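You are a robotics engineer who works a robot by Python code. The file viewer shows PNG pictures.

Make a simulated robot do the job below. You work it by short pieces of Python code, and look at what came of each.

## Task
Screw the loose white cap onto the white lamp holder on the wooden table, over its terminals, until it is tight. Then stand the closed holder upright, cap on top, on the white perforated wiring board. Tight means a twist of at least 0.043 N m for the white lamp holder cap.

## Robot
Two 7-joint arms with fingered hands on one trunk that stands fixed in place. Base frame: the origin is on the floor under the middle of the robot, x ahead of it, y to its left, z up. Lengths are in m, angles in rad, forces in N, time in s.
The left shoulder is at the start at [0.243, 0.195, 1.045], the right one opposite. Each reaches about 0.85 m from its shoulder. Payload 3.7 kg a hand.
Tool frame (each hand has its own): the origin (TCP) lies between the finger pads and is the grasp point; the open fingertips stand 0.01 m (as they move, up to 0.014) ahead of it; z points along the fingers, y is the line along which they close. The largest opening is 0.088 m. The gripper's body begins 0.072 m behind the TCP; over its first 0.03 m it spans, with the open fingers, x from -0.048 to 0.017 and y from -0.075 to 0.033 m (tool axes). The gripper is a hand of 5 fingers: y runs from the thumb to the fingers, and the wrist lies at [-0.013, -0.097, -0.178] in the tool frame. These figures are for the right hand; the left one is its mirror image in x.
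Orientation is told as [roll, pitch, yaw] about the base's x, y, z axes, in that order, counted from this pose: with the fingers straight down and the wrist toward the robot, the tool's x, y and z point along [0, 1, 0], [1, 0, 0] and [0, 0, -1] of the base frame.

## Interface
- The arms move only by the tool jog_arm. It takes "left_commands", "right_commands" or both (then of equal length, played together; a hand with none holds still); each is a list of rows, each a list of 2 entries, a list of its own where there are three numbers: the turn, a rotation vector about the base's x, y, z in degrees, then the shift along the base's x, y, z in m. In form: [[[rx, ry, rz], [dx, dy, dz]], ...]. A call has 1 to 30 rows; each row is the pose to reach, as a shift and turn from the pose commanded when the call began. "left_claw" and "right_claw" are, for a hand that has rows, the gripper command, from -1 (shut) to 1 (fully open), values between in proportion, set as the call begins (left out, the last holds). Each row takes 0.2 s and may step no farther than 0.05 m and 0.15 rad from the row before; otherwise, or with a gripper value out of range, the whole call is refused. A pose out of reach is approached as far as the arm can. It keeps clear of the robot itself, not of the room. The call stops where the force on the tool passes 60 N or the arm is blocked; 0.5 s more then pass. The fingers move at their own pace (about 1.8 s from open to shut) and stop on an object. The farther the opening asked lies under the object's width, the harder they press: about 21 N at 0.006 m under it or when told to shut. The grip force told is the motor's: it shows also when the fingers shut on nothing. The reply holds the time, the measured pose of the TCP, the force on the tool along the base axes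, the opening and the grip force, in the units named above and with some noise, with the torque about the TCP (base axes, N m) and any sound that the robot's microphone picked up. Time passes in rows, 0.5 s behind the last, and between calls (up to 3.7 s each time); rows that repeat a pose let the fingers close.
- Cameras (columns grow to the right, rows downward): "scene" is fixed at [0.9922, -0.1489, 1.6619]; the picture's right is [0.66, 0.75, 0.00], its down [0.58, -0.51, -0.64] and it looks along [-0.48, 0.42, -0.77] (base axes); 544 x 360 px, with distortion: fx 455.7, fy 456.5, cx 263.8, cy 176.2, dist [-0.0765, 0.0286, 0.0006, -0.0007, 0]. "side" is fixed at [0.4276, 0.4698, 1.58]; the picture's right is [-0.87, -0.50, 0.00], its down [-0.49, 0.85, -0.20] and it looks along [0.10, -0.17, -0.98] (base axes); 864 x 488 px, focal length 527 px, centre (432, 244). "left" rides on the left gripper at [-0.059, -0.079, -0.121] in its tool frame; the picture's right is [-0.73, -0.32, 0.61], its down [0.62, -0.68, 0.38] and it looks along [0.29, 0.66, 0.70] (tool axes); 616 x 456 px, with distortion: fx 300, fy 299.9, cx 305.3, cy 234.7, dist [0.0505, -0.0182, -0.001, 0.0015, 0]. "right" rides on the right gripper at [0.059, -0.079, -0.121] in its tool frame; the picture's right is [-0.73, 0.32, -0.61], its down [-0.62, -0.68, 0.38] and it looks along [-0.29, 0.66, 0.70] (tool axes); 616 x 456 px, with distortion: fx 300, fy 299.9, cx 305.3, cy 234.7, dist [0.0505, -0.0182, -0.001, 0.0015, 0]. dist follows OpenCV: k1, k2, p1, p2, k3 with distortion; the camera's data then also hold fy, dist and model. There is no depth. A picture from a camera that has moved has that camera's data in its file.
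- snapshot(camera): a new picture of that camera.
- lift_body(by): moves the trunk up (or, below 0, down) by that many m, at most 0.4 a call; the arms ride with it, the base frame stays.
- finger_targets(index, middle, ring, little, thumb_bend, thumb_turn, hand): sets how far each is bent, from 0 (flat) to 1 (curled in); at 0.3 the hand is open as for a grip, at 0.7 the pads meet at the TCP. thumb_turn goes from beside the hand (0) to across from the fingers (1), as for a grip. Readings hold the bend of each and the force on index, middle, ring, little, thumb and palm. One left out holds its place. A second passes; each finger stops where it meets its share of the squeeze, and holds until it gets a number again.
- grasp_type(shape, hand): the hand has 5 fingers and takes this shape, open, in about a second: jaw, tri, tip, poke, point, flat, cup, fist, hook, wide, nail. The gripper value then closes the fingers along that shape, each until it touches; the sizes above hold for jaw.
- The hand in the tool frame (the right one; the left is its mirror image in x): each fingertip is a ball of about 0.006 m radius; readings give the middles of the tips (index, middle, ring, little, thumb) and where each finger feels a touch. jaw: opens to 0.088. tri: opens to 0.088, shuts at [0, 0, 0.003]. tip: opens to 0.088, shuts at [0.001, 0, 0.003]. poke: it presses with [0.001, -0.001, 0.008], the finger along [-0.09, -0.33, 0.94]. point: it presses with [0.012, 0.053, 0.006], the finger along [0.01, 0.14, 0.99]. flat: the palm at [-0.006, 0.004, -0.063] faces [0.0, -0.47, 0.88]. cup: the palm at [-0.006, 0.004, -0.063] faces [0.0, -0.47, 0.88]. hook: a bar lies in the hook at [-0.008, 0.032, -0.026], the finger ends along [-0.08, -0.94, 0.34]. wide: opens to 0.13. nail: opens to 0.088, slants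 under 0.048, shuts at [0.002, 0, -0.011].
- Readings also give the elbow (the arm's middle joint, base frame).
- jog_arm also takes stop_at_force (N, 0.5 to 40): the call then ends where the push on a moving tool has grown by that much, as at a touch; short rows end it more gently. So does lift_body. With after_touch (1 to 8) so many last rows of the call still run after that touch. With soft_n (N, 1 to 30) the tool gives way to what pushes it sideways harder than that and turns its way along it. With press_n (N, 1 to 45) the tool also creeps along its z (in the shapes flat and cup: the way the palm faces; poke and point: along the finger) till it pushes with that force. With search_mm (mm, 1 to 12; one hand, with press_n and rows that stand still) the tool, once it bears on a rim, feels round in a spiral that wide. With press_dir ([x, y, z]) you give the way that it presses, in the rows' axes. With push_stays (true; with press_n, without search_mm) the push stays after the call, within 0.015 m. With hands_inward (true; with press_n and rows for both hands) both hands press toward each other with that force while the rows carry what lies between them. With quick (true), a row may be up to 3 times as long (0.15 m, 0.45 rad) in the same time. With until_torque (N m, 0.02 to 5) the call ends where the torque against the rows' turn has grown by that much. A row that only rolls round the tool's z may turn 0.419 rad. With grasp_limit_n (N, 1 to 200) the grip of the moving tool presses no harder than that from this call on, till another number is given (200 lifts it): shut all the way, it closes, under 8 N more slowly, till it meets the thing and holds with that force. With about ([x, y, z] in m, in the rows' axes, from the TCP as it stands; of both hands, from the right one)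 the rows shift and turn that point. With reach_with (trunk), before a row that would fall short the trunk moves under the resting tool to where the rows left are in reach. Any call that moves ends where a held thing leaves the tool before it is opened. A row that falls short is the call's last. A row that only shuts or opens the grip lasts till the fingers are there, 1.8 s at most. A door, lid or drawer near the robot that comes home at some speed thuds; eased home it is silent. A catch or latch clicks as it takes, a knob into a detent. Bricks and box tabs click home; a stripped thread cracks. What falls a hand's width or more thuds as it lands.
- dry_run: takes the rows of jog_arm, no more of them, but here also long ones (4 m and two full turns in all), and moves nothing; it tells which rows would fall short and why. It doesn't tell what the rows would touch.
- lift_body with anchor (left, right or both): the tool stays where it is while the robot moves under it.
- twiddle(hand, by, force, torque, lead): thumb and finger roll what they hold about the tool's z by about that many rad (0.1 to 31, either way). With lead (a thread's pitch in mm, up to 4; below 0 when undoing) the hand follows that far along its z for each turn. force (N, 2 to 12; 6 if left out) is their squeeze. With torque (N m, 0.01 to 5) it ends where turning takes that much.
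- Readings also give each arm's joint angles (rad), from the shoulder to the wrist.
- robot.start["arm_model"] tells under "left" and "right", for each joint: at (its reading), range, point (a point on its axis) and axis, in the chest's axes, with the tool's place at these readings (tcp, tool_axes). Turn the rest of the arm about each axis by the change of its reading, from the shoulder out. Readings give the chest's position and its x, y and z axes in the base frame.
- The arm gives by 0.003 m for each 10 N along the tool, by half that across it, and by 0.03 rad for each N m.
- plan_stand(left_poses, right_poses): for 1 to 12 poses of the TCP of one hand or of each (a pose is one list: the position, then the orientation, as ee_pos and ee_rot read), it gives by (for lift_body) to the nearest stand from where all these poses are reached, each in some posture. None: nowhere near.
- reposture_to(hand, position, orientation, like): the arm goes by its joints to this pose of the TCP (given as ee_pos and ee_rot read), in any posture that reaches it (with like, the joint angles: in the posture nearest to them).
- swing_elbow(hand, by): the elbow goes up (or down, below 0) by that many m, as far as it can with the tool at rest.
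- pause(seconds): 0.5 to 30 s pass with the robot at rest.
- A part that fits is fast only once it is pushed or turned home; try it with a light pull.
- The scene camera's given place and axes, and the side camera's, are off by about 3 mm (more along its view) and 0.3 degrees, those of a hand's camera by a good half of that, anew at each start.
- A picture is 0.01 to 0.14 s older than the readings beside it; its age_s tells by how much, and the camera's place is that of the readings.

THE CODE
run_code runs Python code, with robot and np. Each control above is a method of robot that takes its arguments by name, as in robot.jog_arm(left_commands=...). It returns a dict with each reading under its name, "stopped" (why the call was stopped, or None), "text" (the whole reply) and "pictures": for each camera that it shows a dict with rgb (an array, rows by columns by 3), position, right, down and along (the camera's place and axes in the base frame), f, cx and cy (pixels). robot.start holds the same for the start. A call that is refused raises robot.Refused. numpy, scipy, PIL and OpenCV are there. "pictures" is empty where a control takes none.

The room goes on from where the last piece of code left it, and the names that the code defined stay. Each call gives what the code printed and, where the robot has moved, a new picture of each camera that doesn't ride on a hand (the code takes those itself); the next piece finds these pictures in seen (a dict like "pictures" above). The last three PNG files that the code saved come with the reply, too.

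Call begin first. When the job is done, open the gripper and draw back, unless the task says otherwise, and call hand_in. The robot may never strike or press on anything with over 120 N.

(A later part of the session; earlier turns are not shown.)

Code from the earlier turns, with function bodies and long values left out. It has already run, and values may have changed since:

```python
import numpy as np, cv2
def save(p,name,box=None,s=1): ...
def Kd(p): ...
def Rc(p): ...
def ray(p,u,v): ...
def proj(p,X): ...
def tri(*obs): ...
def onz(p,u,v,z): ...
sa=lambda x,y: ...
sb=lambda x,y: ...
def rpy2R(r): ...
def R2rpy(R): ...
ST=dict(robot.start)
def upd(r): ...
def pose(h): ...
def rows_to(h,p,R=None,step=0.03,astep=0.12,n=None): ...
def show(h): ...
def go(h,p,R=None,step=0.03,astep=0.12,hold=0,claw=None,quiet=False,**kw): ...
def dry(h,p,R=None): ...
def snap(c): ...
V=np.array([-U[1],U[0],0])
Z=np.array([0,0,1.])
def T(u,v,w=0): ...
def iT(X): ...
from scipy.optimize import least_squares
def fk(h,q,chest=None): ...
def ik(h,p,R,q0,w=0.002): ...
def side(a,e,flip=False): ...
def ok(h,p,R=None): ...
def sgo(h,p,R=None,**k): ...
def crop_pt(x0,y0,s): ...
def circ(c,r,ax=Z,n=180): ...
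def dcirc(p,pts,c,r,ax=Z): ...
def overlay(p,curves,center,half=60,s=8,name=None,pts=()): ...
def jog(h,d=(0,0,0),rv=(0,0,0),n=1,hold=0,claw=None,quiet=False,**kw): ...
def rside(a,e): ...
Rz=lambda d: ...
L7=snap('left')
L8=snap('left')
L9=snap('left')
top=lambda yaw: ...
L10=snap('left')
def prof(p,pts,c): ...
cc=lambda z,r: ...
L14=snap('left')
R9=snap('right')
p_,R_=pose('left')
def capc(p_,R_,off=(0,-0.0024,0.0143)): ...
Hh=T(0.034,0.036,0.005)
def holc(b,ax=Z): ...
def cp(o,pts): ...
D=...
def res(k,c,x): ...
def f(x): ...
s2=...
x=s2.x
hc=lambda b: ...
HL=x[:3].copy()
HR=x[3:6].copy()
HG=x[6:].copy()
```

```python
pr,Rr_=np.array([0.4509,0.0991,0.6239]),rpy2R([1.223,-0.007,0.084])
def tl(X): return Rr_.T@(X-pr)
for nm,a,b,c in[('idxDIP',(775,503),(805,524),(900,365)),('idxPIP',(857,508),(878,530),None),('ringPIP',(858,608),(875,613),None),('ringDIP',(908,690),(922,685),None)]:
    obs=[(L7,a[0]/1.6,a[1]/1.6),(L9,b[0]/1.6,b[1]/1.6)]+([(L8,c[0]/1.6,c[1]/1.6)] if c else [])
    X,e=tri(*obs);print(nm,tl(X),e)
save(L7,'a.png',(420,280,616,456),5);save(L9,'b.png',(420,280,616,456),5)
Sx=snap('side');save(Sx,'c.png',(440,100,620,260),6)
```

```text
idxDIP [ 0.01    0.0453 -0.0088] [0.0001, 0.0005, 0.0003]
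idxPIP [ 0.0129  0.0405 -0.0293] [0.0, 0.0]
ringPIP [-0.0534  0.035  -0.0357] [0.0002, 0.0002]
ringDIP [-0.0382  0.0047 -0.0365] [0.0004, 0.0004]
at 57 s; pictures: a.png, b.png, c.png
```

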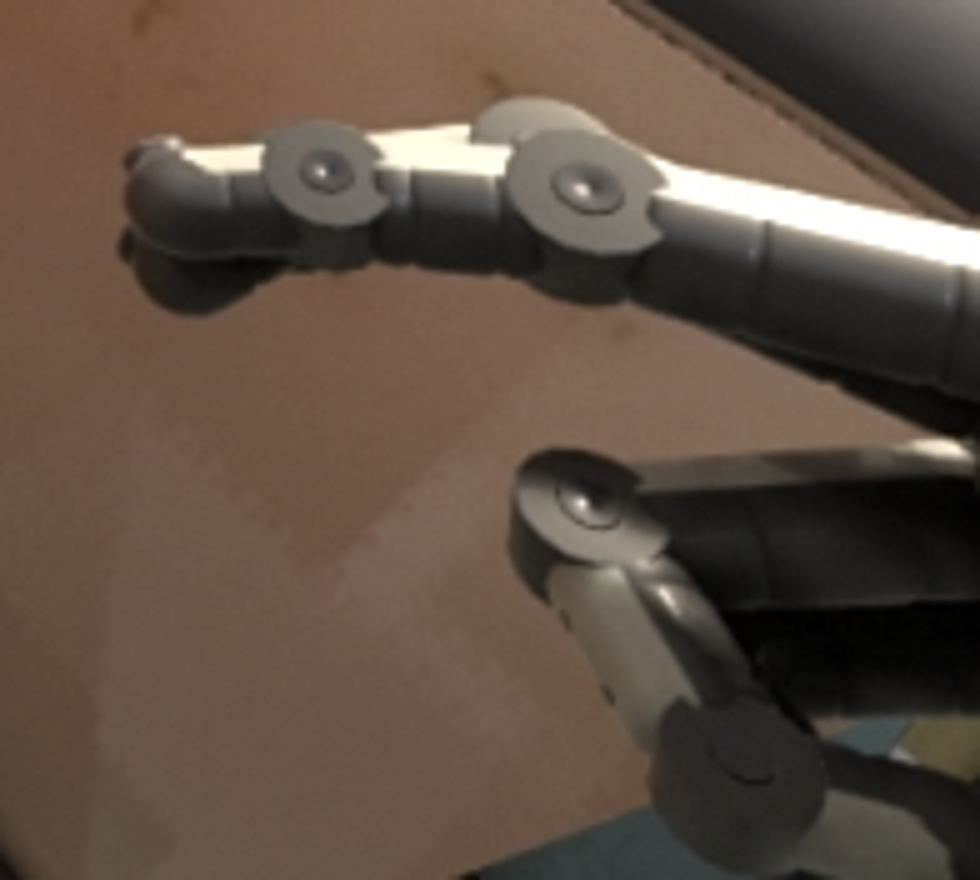

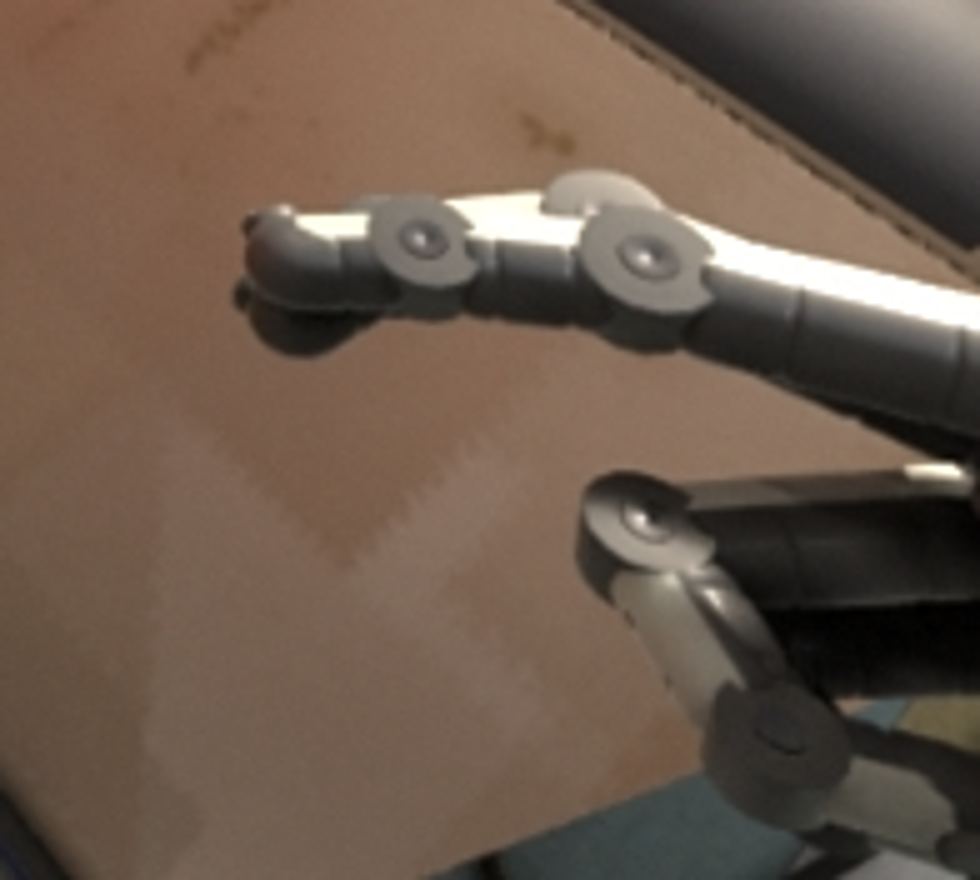

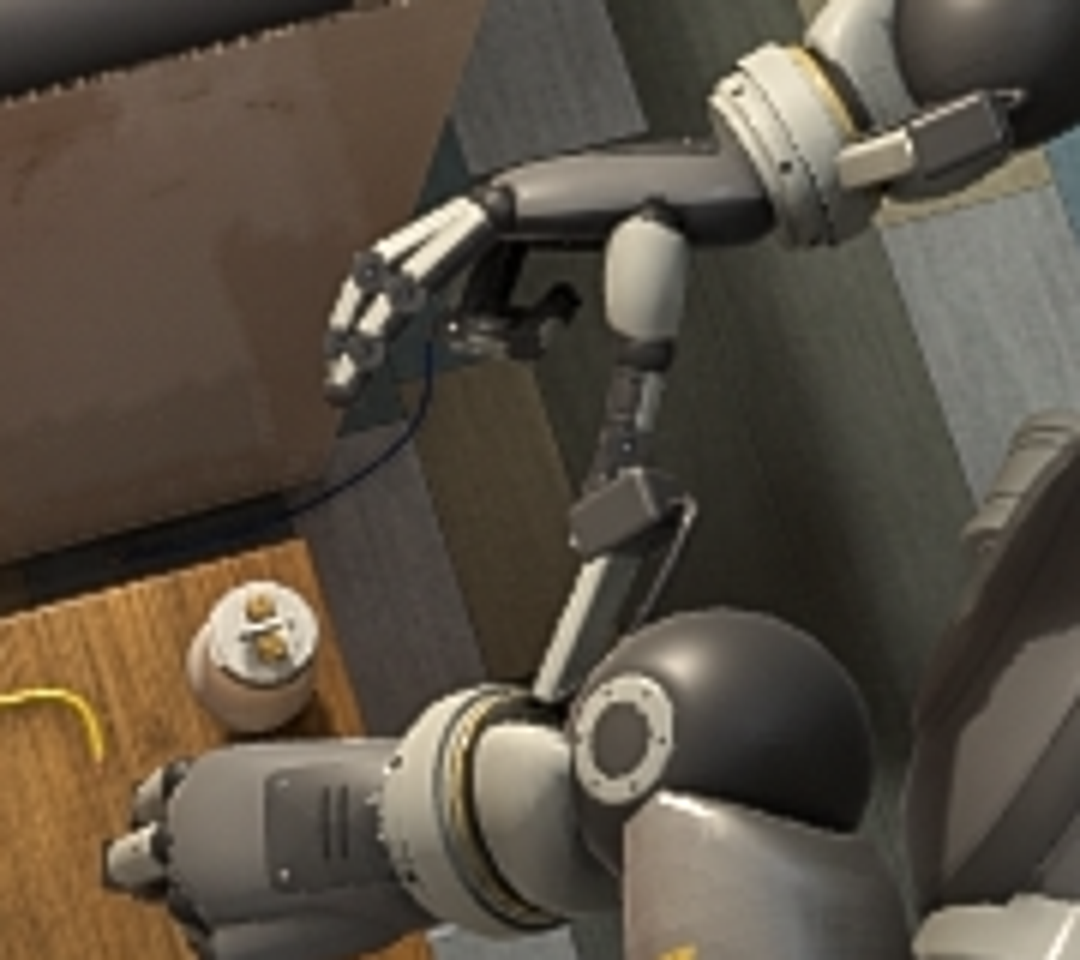

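```python
jog('right',hold=1,claw=0.55,grasp_limit_n=8,quiet=True)
r=upd(robot.finger_targets(ring=0.0,little=0.0,hand='right'));print(ST['right_bend'],ST['right_fingertips'])
Rh=rside(90,12)
Hr=np.array([0.484,0.1875,0.5805])
pR=Hr-0.004*Rh[:,2]
sgo('right',pR+[0,-0.075,0.02],Rh,hold=2)
p_,R_=pose('right');print(np.array([iT(p_+R_@np.array(t)) for t in ST['right_fingertips']]))
R10=snap('right');save(R10,'a.png',s=1.6)
overlay(R10,hc(HR),Hh+.03*Z,half=60,s=7,name='b.png');
Sx=snap('side');save(Sx,'c.png',(440,100,620,260),6)
```

```text
>> right joints allow a turn about the tool's z of: [3.142, -6.283]
[0.39, 0.39, 0.88, 0.89, 0.38, 0.99] [[0.0076, 0.04, 0.0036], [-0.0063, 0.0399, 0.0031], [-0.0221, -0.0033, -0.0365], [-0.0318, -0.0059, -0.0428], [-0.0004, -0.041, 0.0035]]
right pos [0.4856, 0.1091, 0.6026] rot [1.357, -0.005, 0.003] F [0.1, 0.3, -0.4] T [0.01, -0.01, 0.0] w 0.0666 g 0.1 ff [0.0, 0.1, 0.0, 0.0, 0.1, 0.0] 
   q [0.487, 0.227, -0.892, 1.215, -0.117, 0.353, 1.71] elbow [0.2096, -0.2473, 0.7995] stopped None
[[ 0.0171 -0.0429  0.0565]
 [ 0.0146 -0.0453  0.043 ]
 [-0.0325 -0.0408  0.0328]
 [-0.0435 -0.0452  0.0242]
 [-0.0415  0.0131  0.0483]]
crop origin 166 261 7
at 61 s; pictures: scene, side, a.png, b.png, c.png
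```

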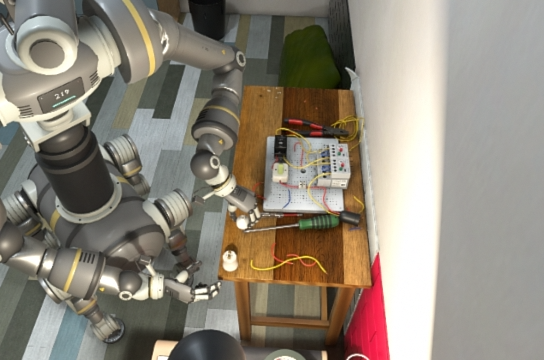

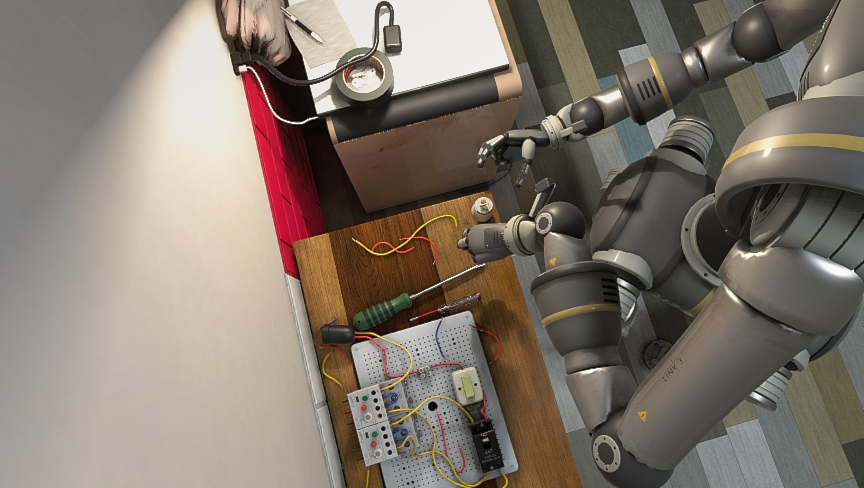

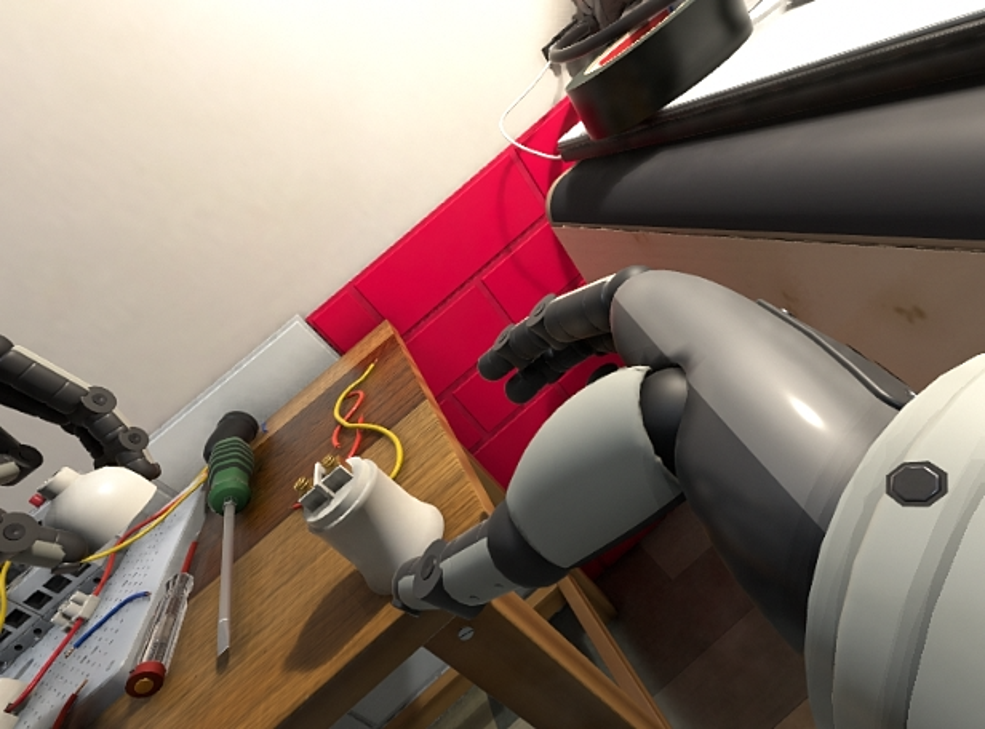

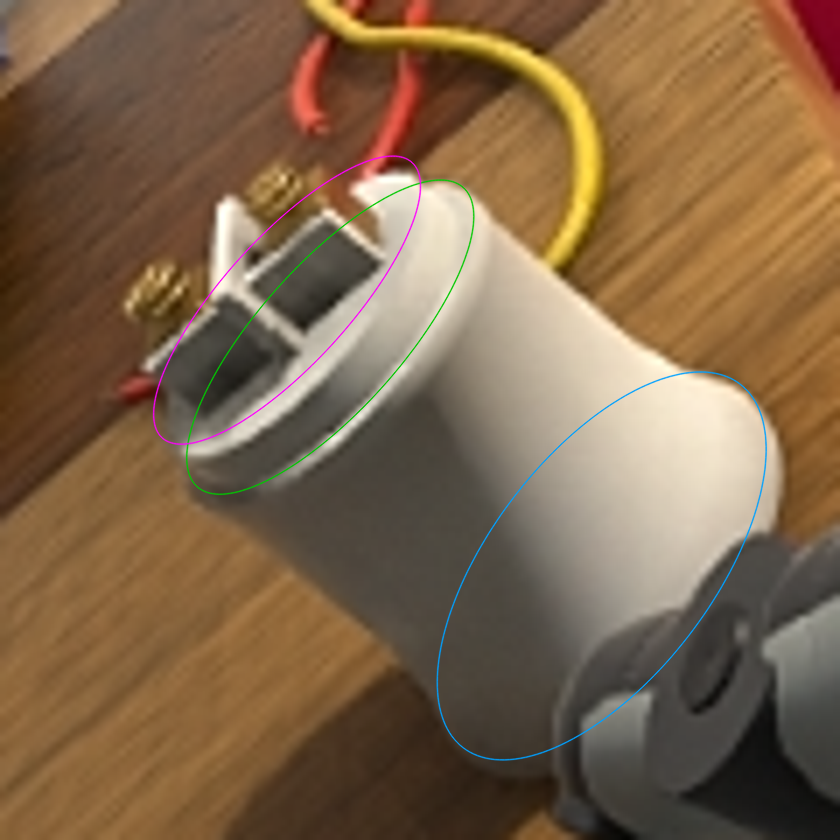

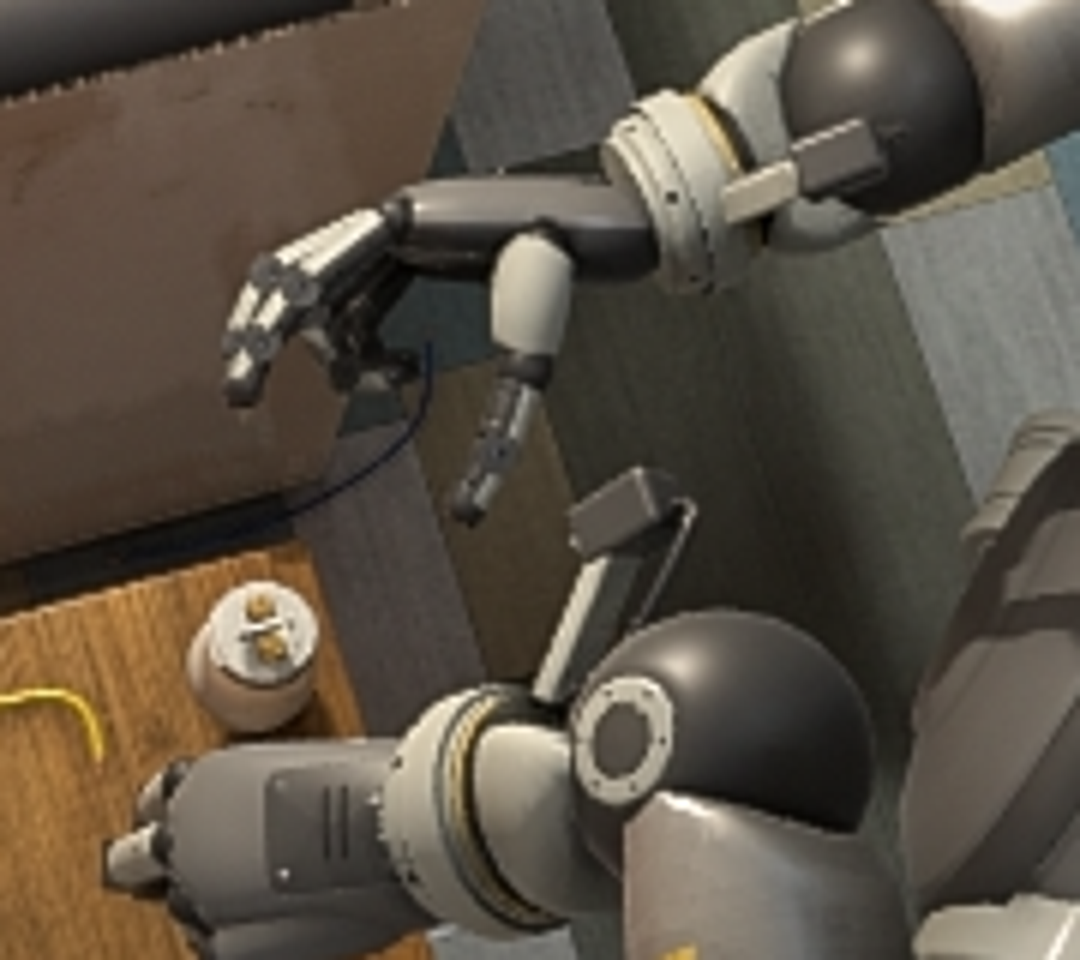

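```python
print(ST['right_bend'],ST['right_finger forces'])
r=upd(robot.finger_targets(ring=0.0,little=0.0,hand='right'));print(r['text'])
r=upd(robot.pause(seconds=2));print(ST['right_bend'],ST['right_fingertips'])
```

```text
[0.39, 0.39, 0.8, 0.82, 0.38, 0.99] [0.0, 0.1, 0.0, 0.0, 0.1, 0.0]
t: 62.3
left_ee_pos: [0.4467, 0.262, 0.6546]
left_ee_rot: [-0.001, -0.003, 0.525]
left_force: [0.3, -0.4, -0.2]
left_mean force: [0.05, -0.25, 0.01]
left_ft_torque: [0.0, -0.03, -0.01]
left_width: 0.0248
left_grasp_force: 4.4
left_shape: tri
left_bend: [0.59, 0.59, 1.0, 1.0, 0.56, 1.0]
left_finger forces: [2.4, 3.1, 0.0, 0.0, 4.9, 0.1]
left_fingertips: [[-0.0081, 0.0176, 0.0031], [0.0078, 0.0192, 0.0028], [0.0212, -0.0045, -0.052], [0.03, -0.0061, -0.0565], [0.0, -0.0238, 0.0026]]
left_touch: [[-0.0056, 0.0146, 0.0041], [0.006, 0.0138, 0.0043], -, -, [0.0006, -0.0198, 0.0029]]
left_joint angles: [0.286, 0.937, -0.714, 2.189, -0.138, -1.347, 1.592]
left_elbow: [0.1653, 0.4521, 0.9171]
right_ee_pos: [0.4855, 0.1089, 0.6024]
right_ee_rot: [1.357, -0.003, 0.003]
right_force: [-0.1, 0.3, 0.5]
right_mean force: [0.11, -0.06, -0.09]
right_ft_torque: [-0.01, 0.01, 0.0]
right_width: 0.0666
right_grasp_force: 0.0
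right_shape: fingers
right_bend: [0.39, 0.39, 0.73, 0.75, 0.38, 0.99]
right_finger forces: [0.0, 0.0, 0.0, 0.0, 0.0, 0.1]
right_fingertips: [[0.0076, 0.04, 0.0036], [-0.0063, 0.0399, 0.0031], [-0.0219, 0.0126, -0.0164], [-0.0323, 0.0066, -0.0254], [-0.0004, -0.041, 0.0035]]
right_joint angles: [0.487, 0.227, -0.894, 1.215, -0.117, 0.353, 1.71]
right_elbow: [0.2072, -0.2484, 0.8023]
trunk travel left (down, up): [-0.154, 0.261]
chest position: [0.1619, 0.001, 1.1387]
chest axes: [[0.899, 0.0, -0.438], [0.0, 1.0, 0.0], [0.438, 0.0, 0.899]]
[0.39, 0.39, 0.42, 0.52, 0.38, 0.99] [[0.0076, 0.04, 0.0036], [-0.0063, 0.0399, 0.0031], [-0.0246, 0.0389, -0.0088], [-0.0372, 0.0295, -0.0197], [-0.0004, -0.041, 0.0035]]
at 64 s; pictures: scene, side
```

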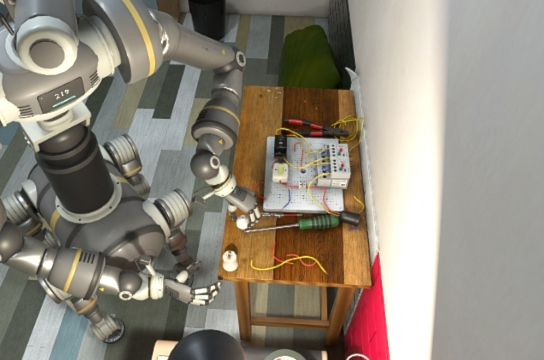

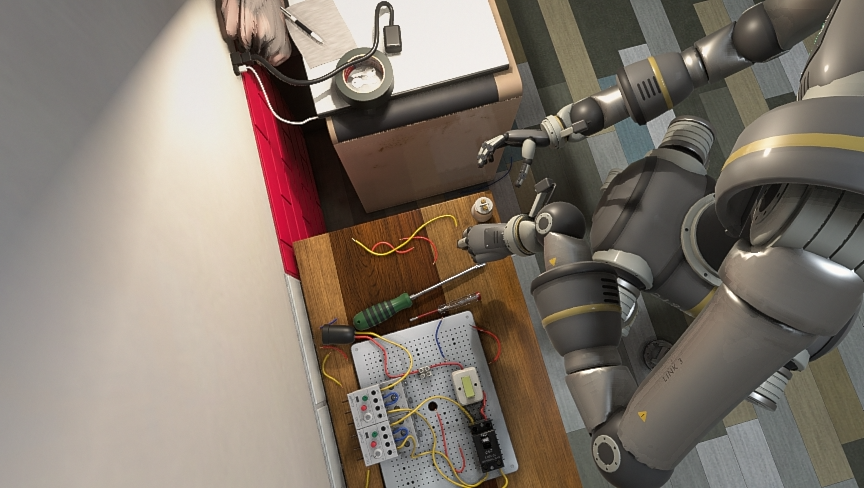

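```python
r=upd(robot.pause(seconds=4));print(ST['right_bend'],ST['right_fingertips'])
print(np.array([iT(pR+Rh@np.array(t)) for t in ST['right_fingertips']]))
R10=snap('right');save(R10,'a.png',s=1.6)
Sx=snap('side');save(Sx,'c.png',(440,100,620,260),6)
L15=snap('left');p_,R_=pose('left');overlay(L15,capc(p_,R_),p_,half=70,s=6,name='b.png');
```

```text
[0.39, 0.39, 0.16, 0.25, 0.41, 0.98] [[0.0076, 0.04, 0.0036], [-0.0063, 0.0399, 0.0031], [-0.0264, 0.0677, -0.0112], [-0.041, 0.0518, -0.023], [-0.0004, -0.041, 0.0035]]
[[ 0.0687  0.0106  0.035 ]
 [ 0.0662  0.0083  0.0215]
 [ 0.0729 -0.0242  0.0048]
 [ 0.0514 -0.0232 -0.007 ]
 [ 0.0103  0.0668  0.0272]]
crop origin 247 221 6
at 68 s; pictures: scene, side, a.png, c.png, b.png
```

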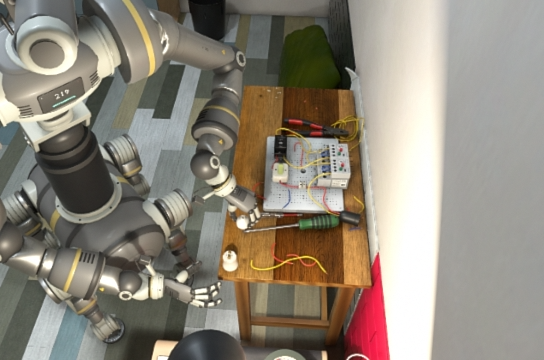

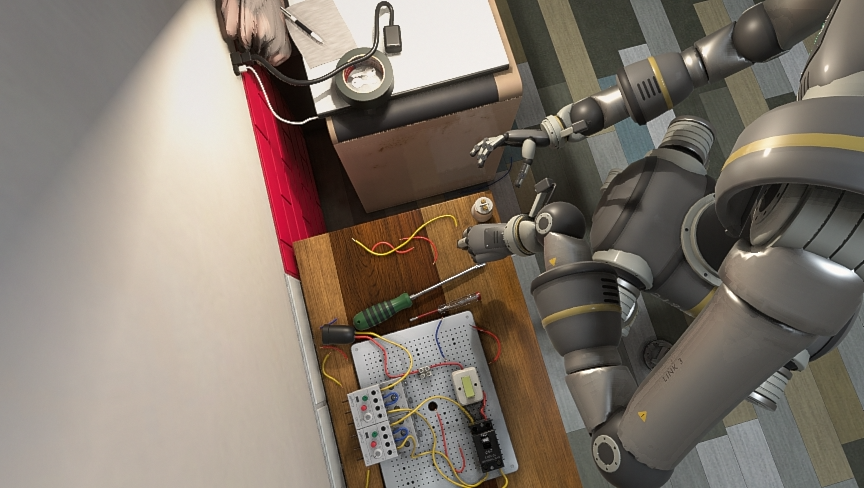

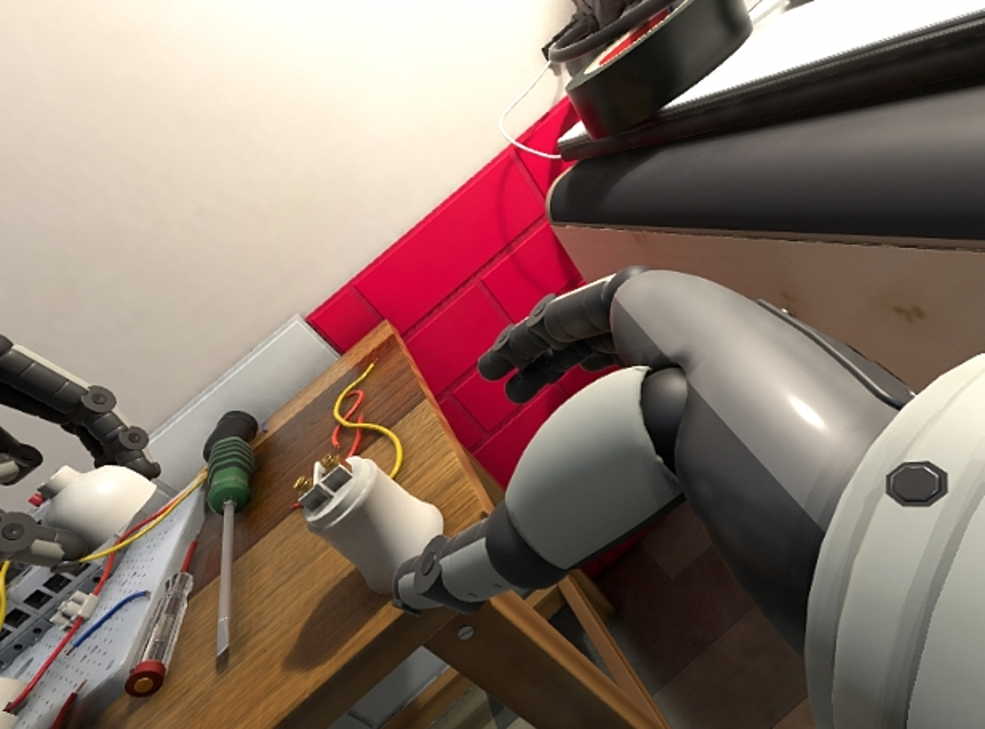

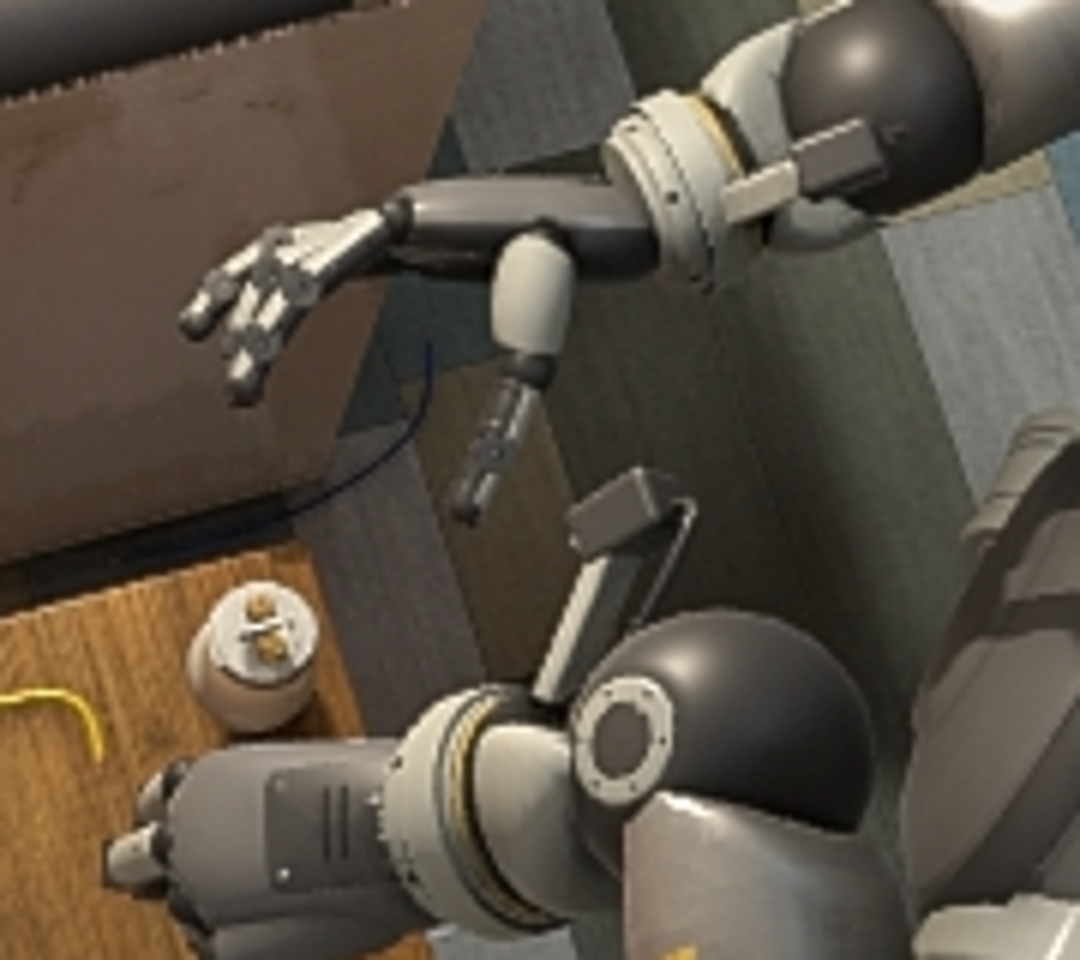

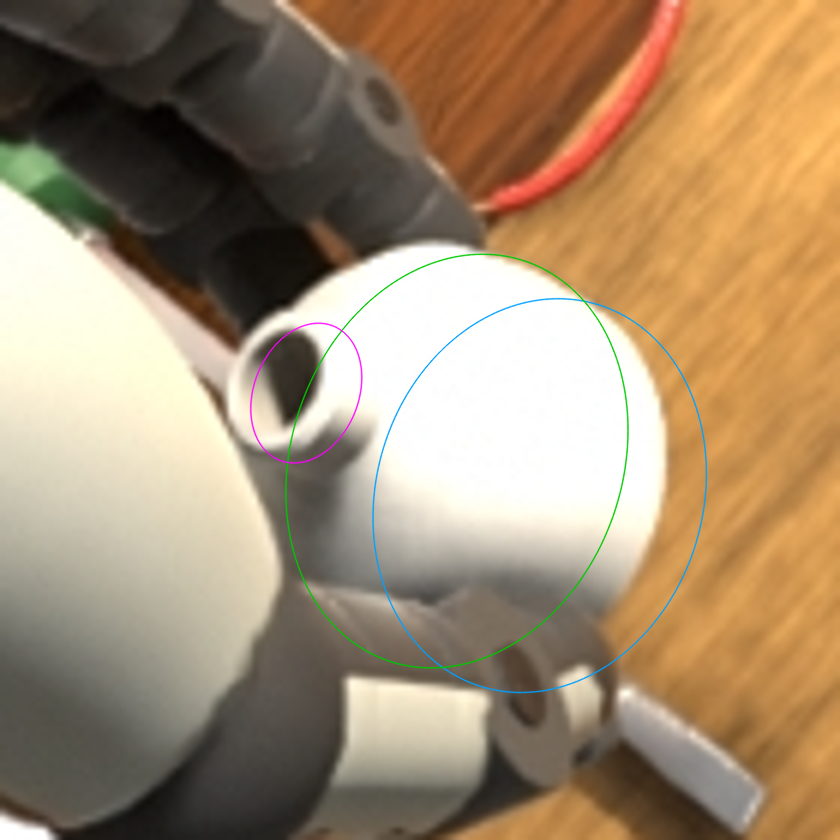

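```python
pR=np.array([0.484,0.1838,0.5805])
sgo('right',pR+[0,-0.03,0.003],Rh,step=0.015,hold=1)
sgo('right',pR,Rh,step=0.005,hold=2,stop_at_force=3)
print(ST['right_bend'],ST['right_fingertips'])
R11=snap('right');L16=snap('left')
p_,R_=pose('right');tips=[p_+R_@np.array(t) for t in ST['right_fingertips']]
overlay(R11,hc(HR),Hh+.03*Z,half=90,s=5,name='a.png',pts=tips);overlay(L16,hc(HL),Hh+.03*Z,half=100,s=4.5,name='b.png',pts=tips)
Sx=snap('side');save(Sx,'c.png',(440,140,560,260),7)
```

```text
right pos [0.4828, 0.1548, 0.583] rot [1.364, 0.003, 0.002] F [0.2, 0.2, -0.2] T [-0.06, -0.02, -0.02] w 0.0667 g 0.0 ff [0.0, 0.1, 0.0, 0.0, 0.0, 0.0] 
   q [0.515, 0.079, -0.885, 1.023, -0.124, 0.41, 1.651] elbow [0.2211, -0.1975, 0.8] stopped None
right pos [0.4836, 0.1835, 0.5809] rot [1.364, 0.002, -0.006] F [0.1, -0.5, 0.7] T [-0.02, 0.0, 0.01] w 0.0667 g 0.0 ff [0.0, 0.0, 0.1, 0.0, 0.0, 0.0] 
   q [0.529, -0.012, -0.864, 0.925, -0.126, 0.426, 1.602] elbow [0.2228, -0.1677, 0.8005] stopped None
[0.39, 0.39, 0.09, 0.04, 0.34, 0.98] [[0.0076, 0.04, 0.0036], [-0.0063, 0.0399, 0.0031], [-0.0271, 0.0741, -0.0132], [-0.0439, 0.0622, -0.0296], [-0.0004, -0.041, 0.0035]]
crop origin 195 195 5
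crop origin 412 148 4.5
at 72 s; pictures: scene, side, a.png, b.png, c.png
```

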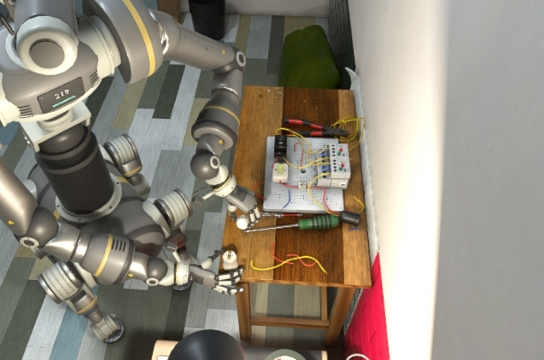

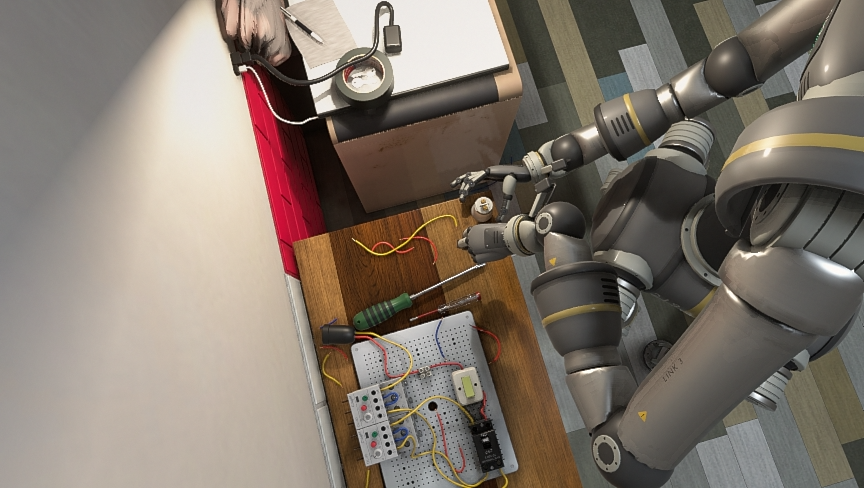

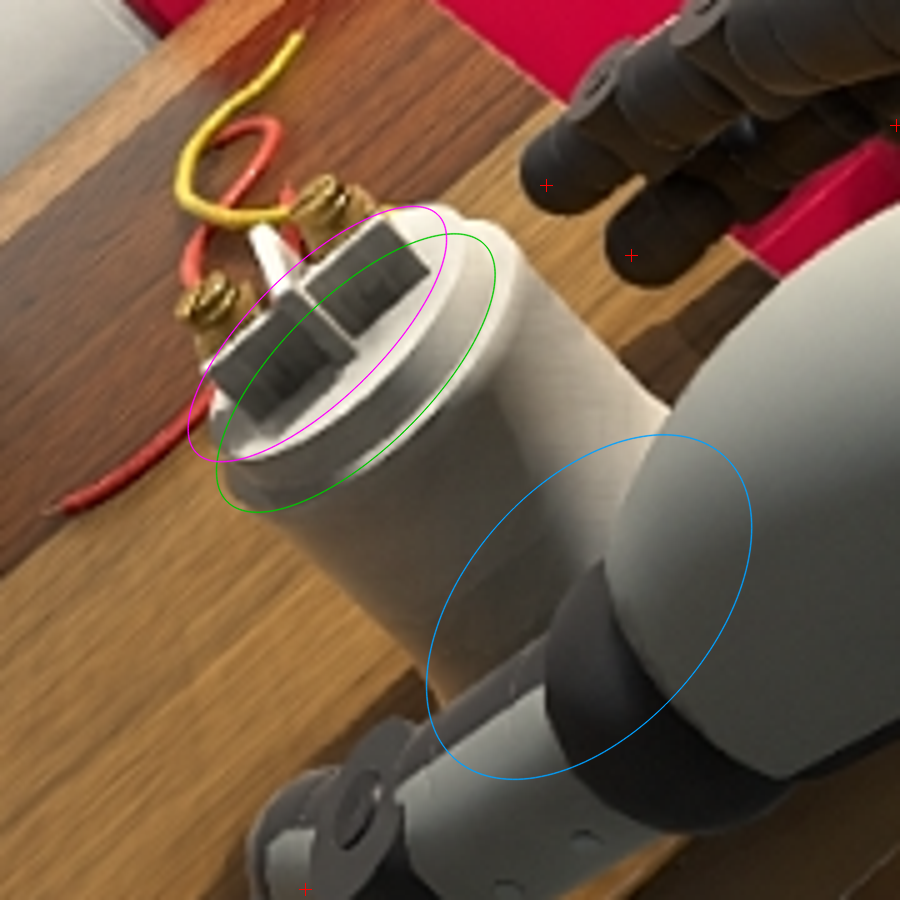

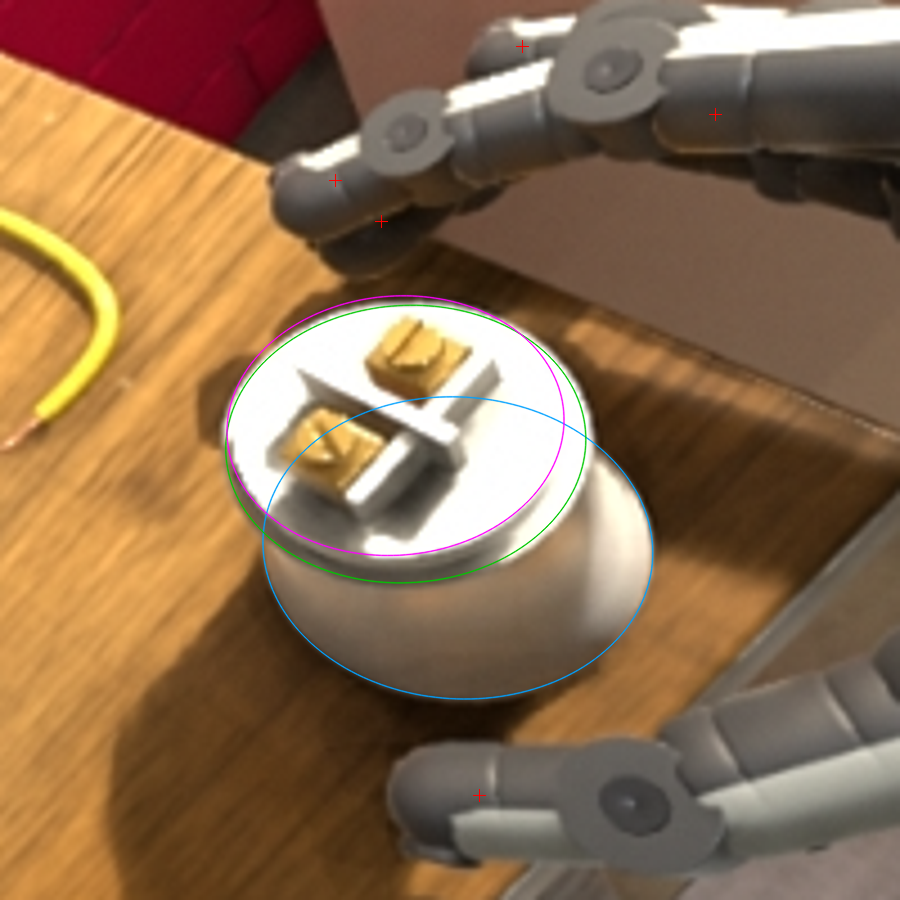

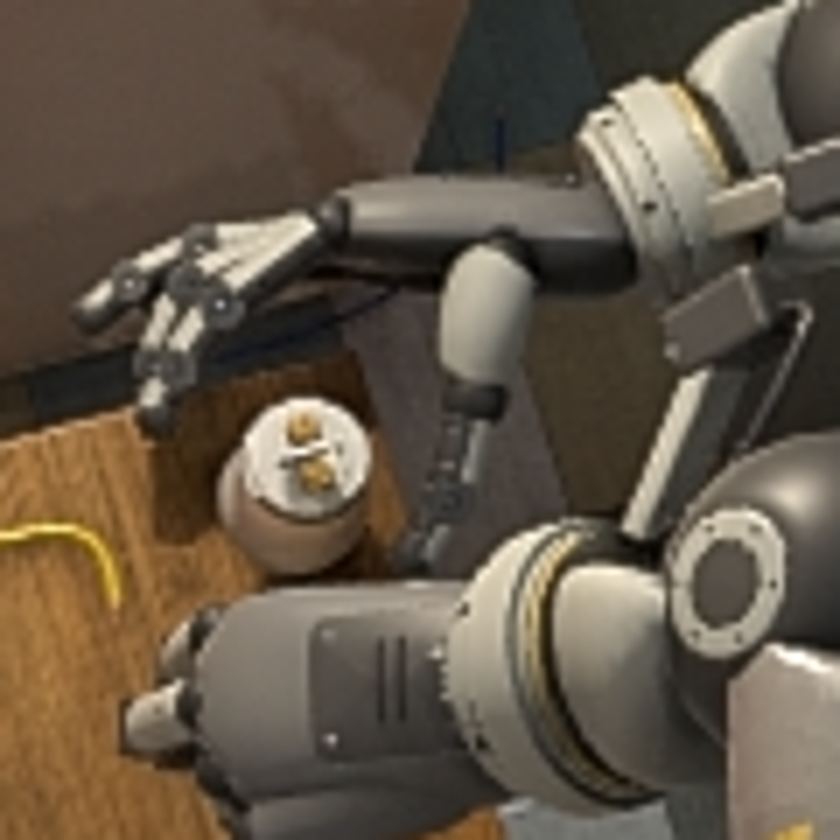

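```python
f16=crop_pt(412,148,4.5)
for nm,px,i in[('idx',(314,198),0),('mid',(368,232),1),('th',(441,797),4)]:
    print(nm,onz(L16,*f16(*px),tips[i][2]),tips[i])
print('holder neck centre at z', [onz(L16,*proj(L16,HL+HG[3]*Z),z) for z in(0.6006,0.603)])
print('screws',tri((L16,*f16(415,345)),(R11,*crop_pt(195,195,5)(320,198))),tri((L16,*f16(325,440)),(R11,*crop_pt(195,195,5)(208,298))))
```

```text
idx [0.5217 0.1911 0.5875] [0.5236 0.1883 0.5875]
mid [0.5222 0.1869 0.574 ] [0.5235 0.185  0.574 ]
th [0.4425 0.1907 0.5799] [0.4426 0.1871 0.5799]
holder neck centre at z [array([0.4817, 0.1871, 0.6006]), array([0.4807, 0.1869, 0.603 ])]
screws (array([0.4866, 0.1803, 0.6152]), [0.0029, 0.0029]) (array([0.4772, 0.1903, 0.6149]), [0.0028, 0.0028])
at 72 s; pictures: none, as the robot has not moved
```

```python
jog('right',(-0.001,-0.0025,0),hold=1)
Rl=top(20)
pL=np.array([0.481,0.185,0.645])-Rl@np.array([0,-0.0024,0])
sgo('left',pL,Rl,step=0.015,hold=2)
L17=snap('left');R12=snap('right');p_,R_=pose('left')
overlay(L17,capc(p_,R_)+hc(HL),p_-0.02*Z,half=80,s=6,name='a.png');overlay(R12,capc(p_,R_)+hc(HR),p_-0.025*Z,half=100,s=5,name='b.png');
```

```text
right pos [0.4838, 0.1799, 0.5807] rot [1.364, 0.004, -0.006] F [0.5, 0.9, 1.3] T [0.01, 0.0, -0.02] w 0.0667 g 0.1 ff [0.0, 0.0, 0.0, 0.1, 0.0, 0.1] 
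   q [0.524, -0.003, -0.866, 0.935, -0.124, 0.424, 1.604] elbow [0.2228, -0.1714, 0.7987] stopped None
  >> right joints allow a turn about the tool's z of: [2.618, -0.524]
left pos [0.4835, 0.1856, 0.6478] rot [0.003, -0.004, 0.35] F [-0.4, -0.5, -0.3] T [0.02, 0.03, 0.03] w 0.0255 g 3.9 ff [2.8, 3.1, 0.1, 0.0, 5.2, 0.0] 
   q [0.443, 0.737, -0.82, 2.098, -0.169, -1.36, 1.377] elbow [0.1996, 0.4008, 0.873] stopped None
crop origin 256 220 6
crop origin 132 136 5
at 74 s; pictures: scene, side, a.png, b.png
```

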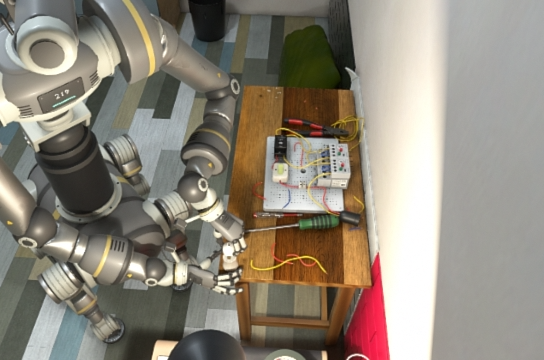

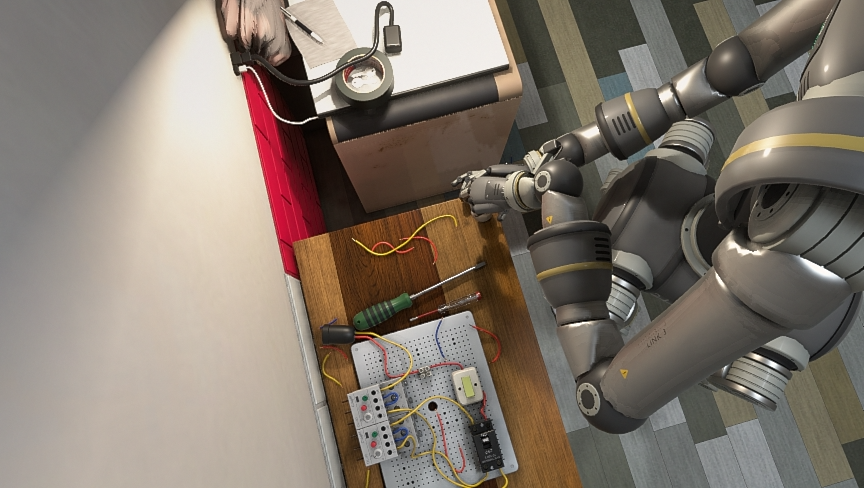

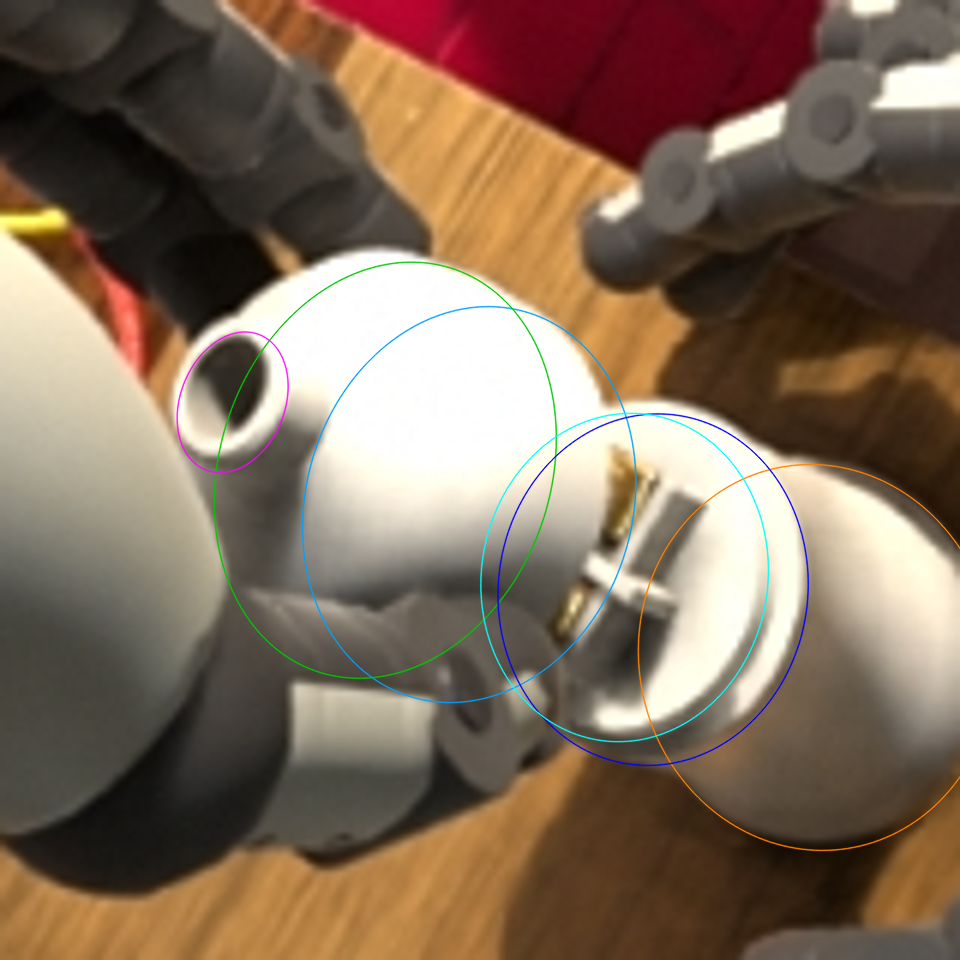

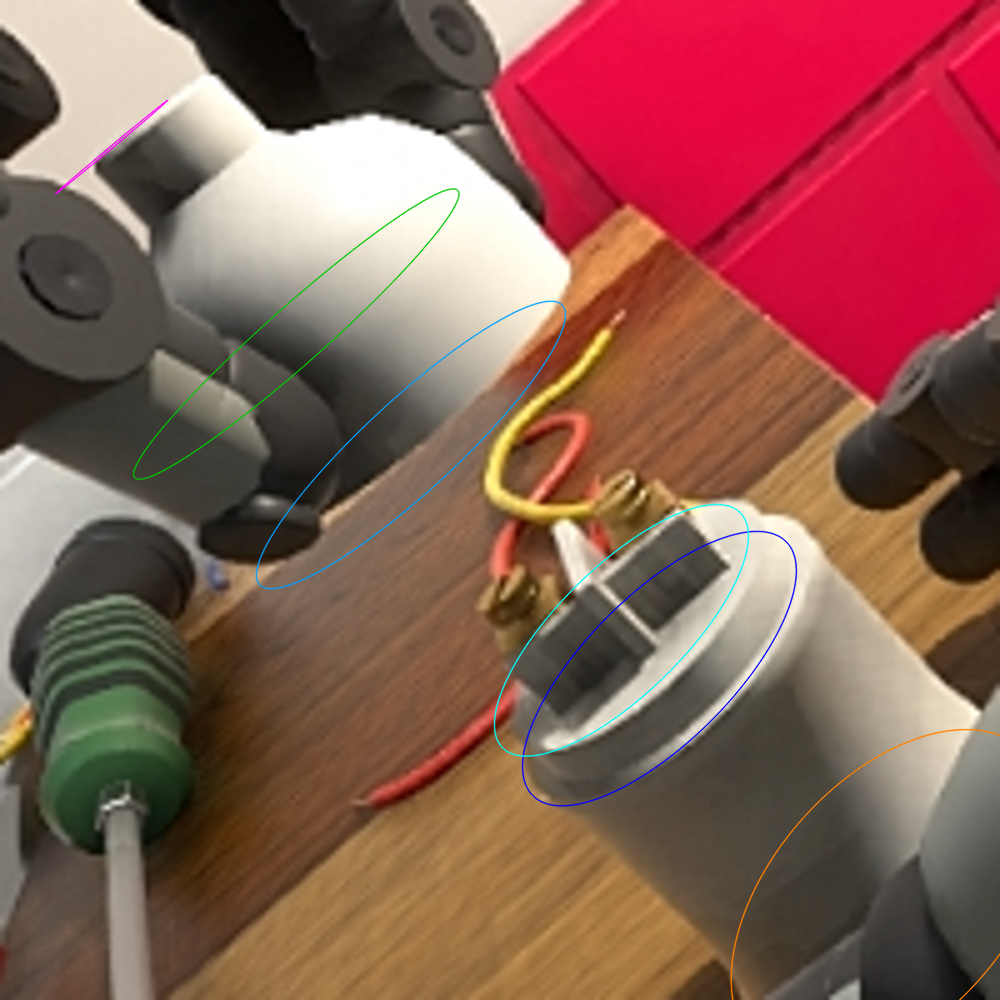

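```python
oL=(256,220,6);oR=(132,136,5)
obsL=dict(nipc=cp(oL,[(230,382)]),rim=cp(oL,[(530,305),(580,355),(605,420),(606,490),(590,555),(560,610)]),neck=cp(oL,[(600,729),(660,724),(720,682),(757,610)]),sh=cp(oL,[(630,760),(700,748),(760,695),(800,625),(805,540),(770,460)]),base=cp(oL,[(680,770),(740,820),(820,843),(900,825),(800,462),(880,490),(950,555)]))
obsR=dict(nipc=cp(oR,[(155,116.5)]),rim=cp(oR,[(570,270),(555,312),(490,390),(410,460),(340,503)]),neck=cp(oR,[(545,747),(620,717),(700,647),(757,560),(765,525)]),sh=cp(oR,[(525,780),(570,805),(650,775),(730,710),(800,620),(820,555)]))
def shiftp(p,d): q=dict(p);q['position']=np.array(p['position'])+d;return q
def model(x):
    H=x[0:3];Cp=x[3:6];ax=np.array([x[6],x[7],1.]);ax/=np.linalg.norm(ax)
    return H,Cp,ax,x[8:11],x[11:]
def fres(x,views):
    H,Cp,ax,dR,g=model(x);out=[]
    for p,o,isR in views:
        if isR:p=shiftp(p,dR)
        if 'nipc' in o: out+=list(proj(p,Cp+g[0]*ax)-np.array(o['nipc'][0]))
        if 'rim' in o: out+=list(dcirc(p,o['rim'],Cp,g[1],ax))
        if 'neck' in o: out+=list(dcirc(p,o['neck'],H+g[2]*Z,g[3]))
        if 'sh' in o: out+=list(dcirc(p,o['sh'],H+g[4]*Z,g[5]))
        if 'base' in o: out+=list(dcirc(p,o['base'],H,g[6]))
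    return np.r_[out,dR/0.006,(g-g0)/gs*0.5,(H[2]-0.558)/0.002]
g0=np.array([.0305,.0175,.0445,.0158,.0395,.0175,.021]);gs=np.array([.001,.0005,.001,.0005,.001,.0005,.001])
x0=np.r_[0.481,0.187,0.558,p_+R_@np.array([0,-0.0024,0.013]),0,0,0,0,0,g0]
s3=least_squares(fres,x0,args=([(L17,obsL,0),(R12,obsR,1)],),x_scale=np.r_[[.001]*6,.03,.03,[.001]*10],jac='3-point',diff_step=None)
H,Cp,ax,dR,g=model(s3.x);print('H',H,'C',Cp,'ax',ax,'dR',dR,'g',g);print(s3.fun.round(1));print('cap in tool',R_.T@(Cp-p_))
cov=np.linalg.pinv(s3.jac.T@s3.jac)*.25;print(np.sqrt(np.diag(cov)))
def allc(H,Cp,ax,g): return [circ(Cp,g[1],ax),circ(Cp+g[0]*ax,.0058,ax),circ(H+g[2]*Z,g[3]),circ(H+g[4]*Z,g[5]),circ(H,g[6])]
overlay(L17,allc(H,Cp,ax,g),p_-0.02*Z,half=80,s=6,name='a.png');overlay(shiftp(R12,dR),allc(H,Cp,ax,g),p_-0.025*Z,half=100,s=5,name='b.png');
```

```text
H [0.4813 0.1859 0.5586] C [0.4839 0.1878 0.6327] ax [ 0.0059 -0.0237  0.9997] dR [-0.0023  0.0022 -0.0028] g [0.0298 0.0178 0.0451 0.0158 0.0399 0.018  0.0212]
[ 0.2  0.4  0.4  0.   0.   0.2  0.2  0.5  0.4  0.2  0.3  0.3  0.5  0.5
  1.1  0.1  0.4  0.4  0.2  0.1  0.5  1.1  0.5  1.3  1.2 -0.  -0.3  0.8
  0.1  0.4  0.4  0.6  0.5  0.2  0.2  0.1  0.3  0.7  0.1  0.1  0.2  0.4
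  0.8 -0.4  0.4 -0.5 -0.4  0.3  0.3  0.   0.2  0.5  0.1  0.3]
cap in tool [0.0019 0.0011 0.0151]
[0.0003 0.0004 0.0009 0.0004 0.0006 0.001  0.0096 0.0163 0.0007 0.0009
 0.0009 0.0003 0.0003 0.0005 0.0002 0.0005 0.0002 0.0002]
crop origin 256 220 6
crop origin 133 127 5
at 74 s; pictures: a.png, b.png
```

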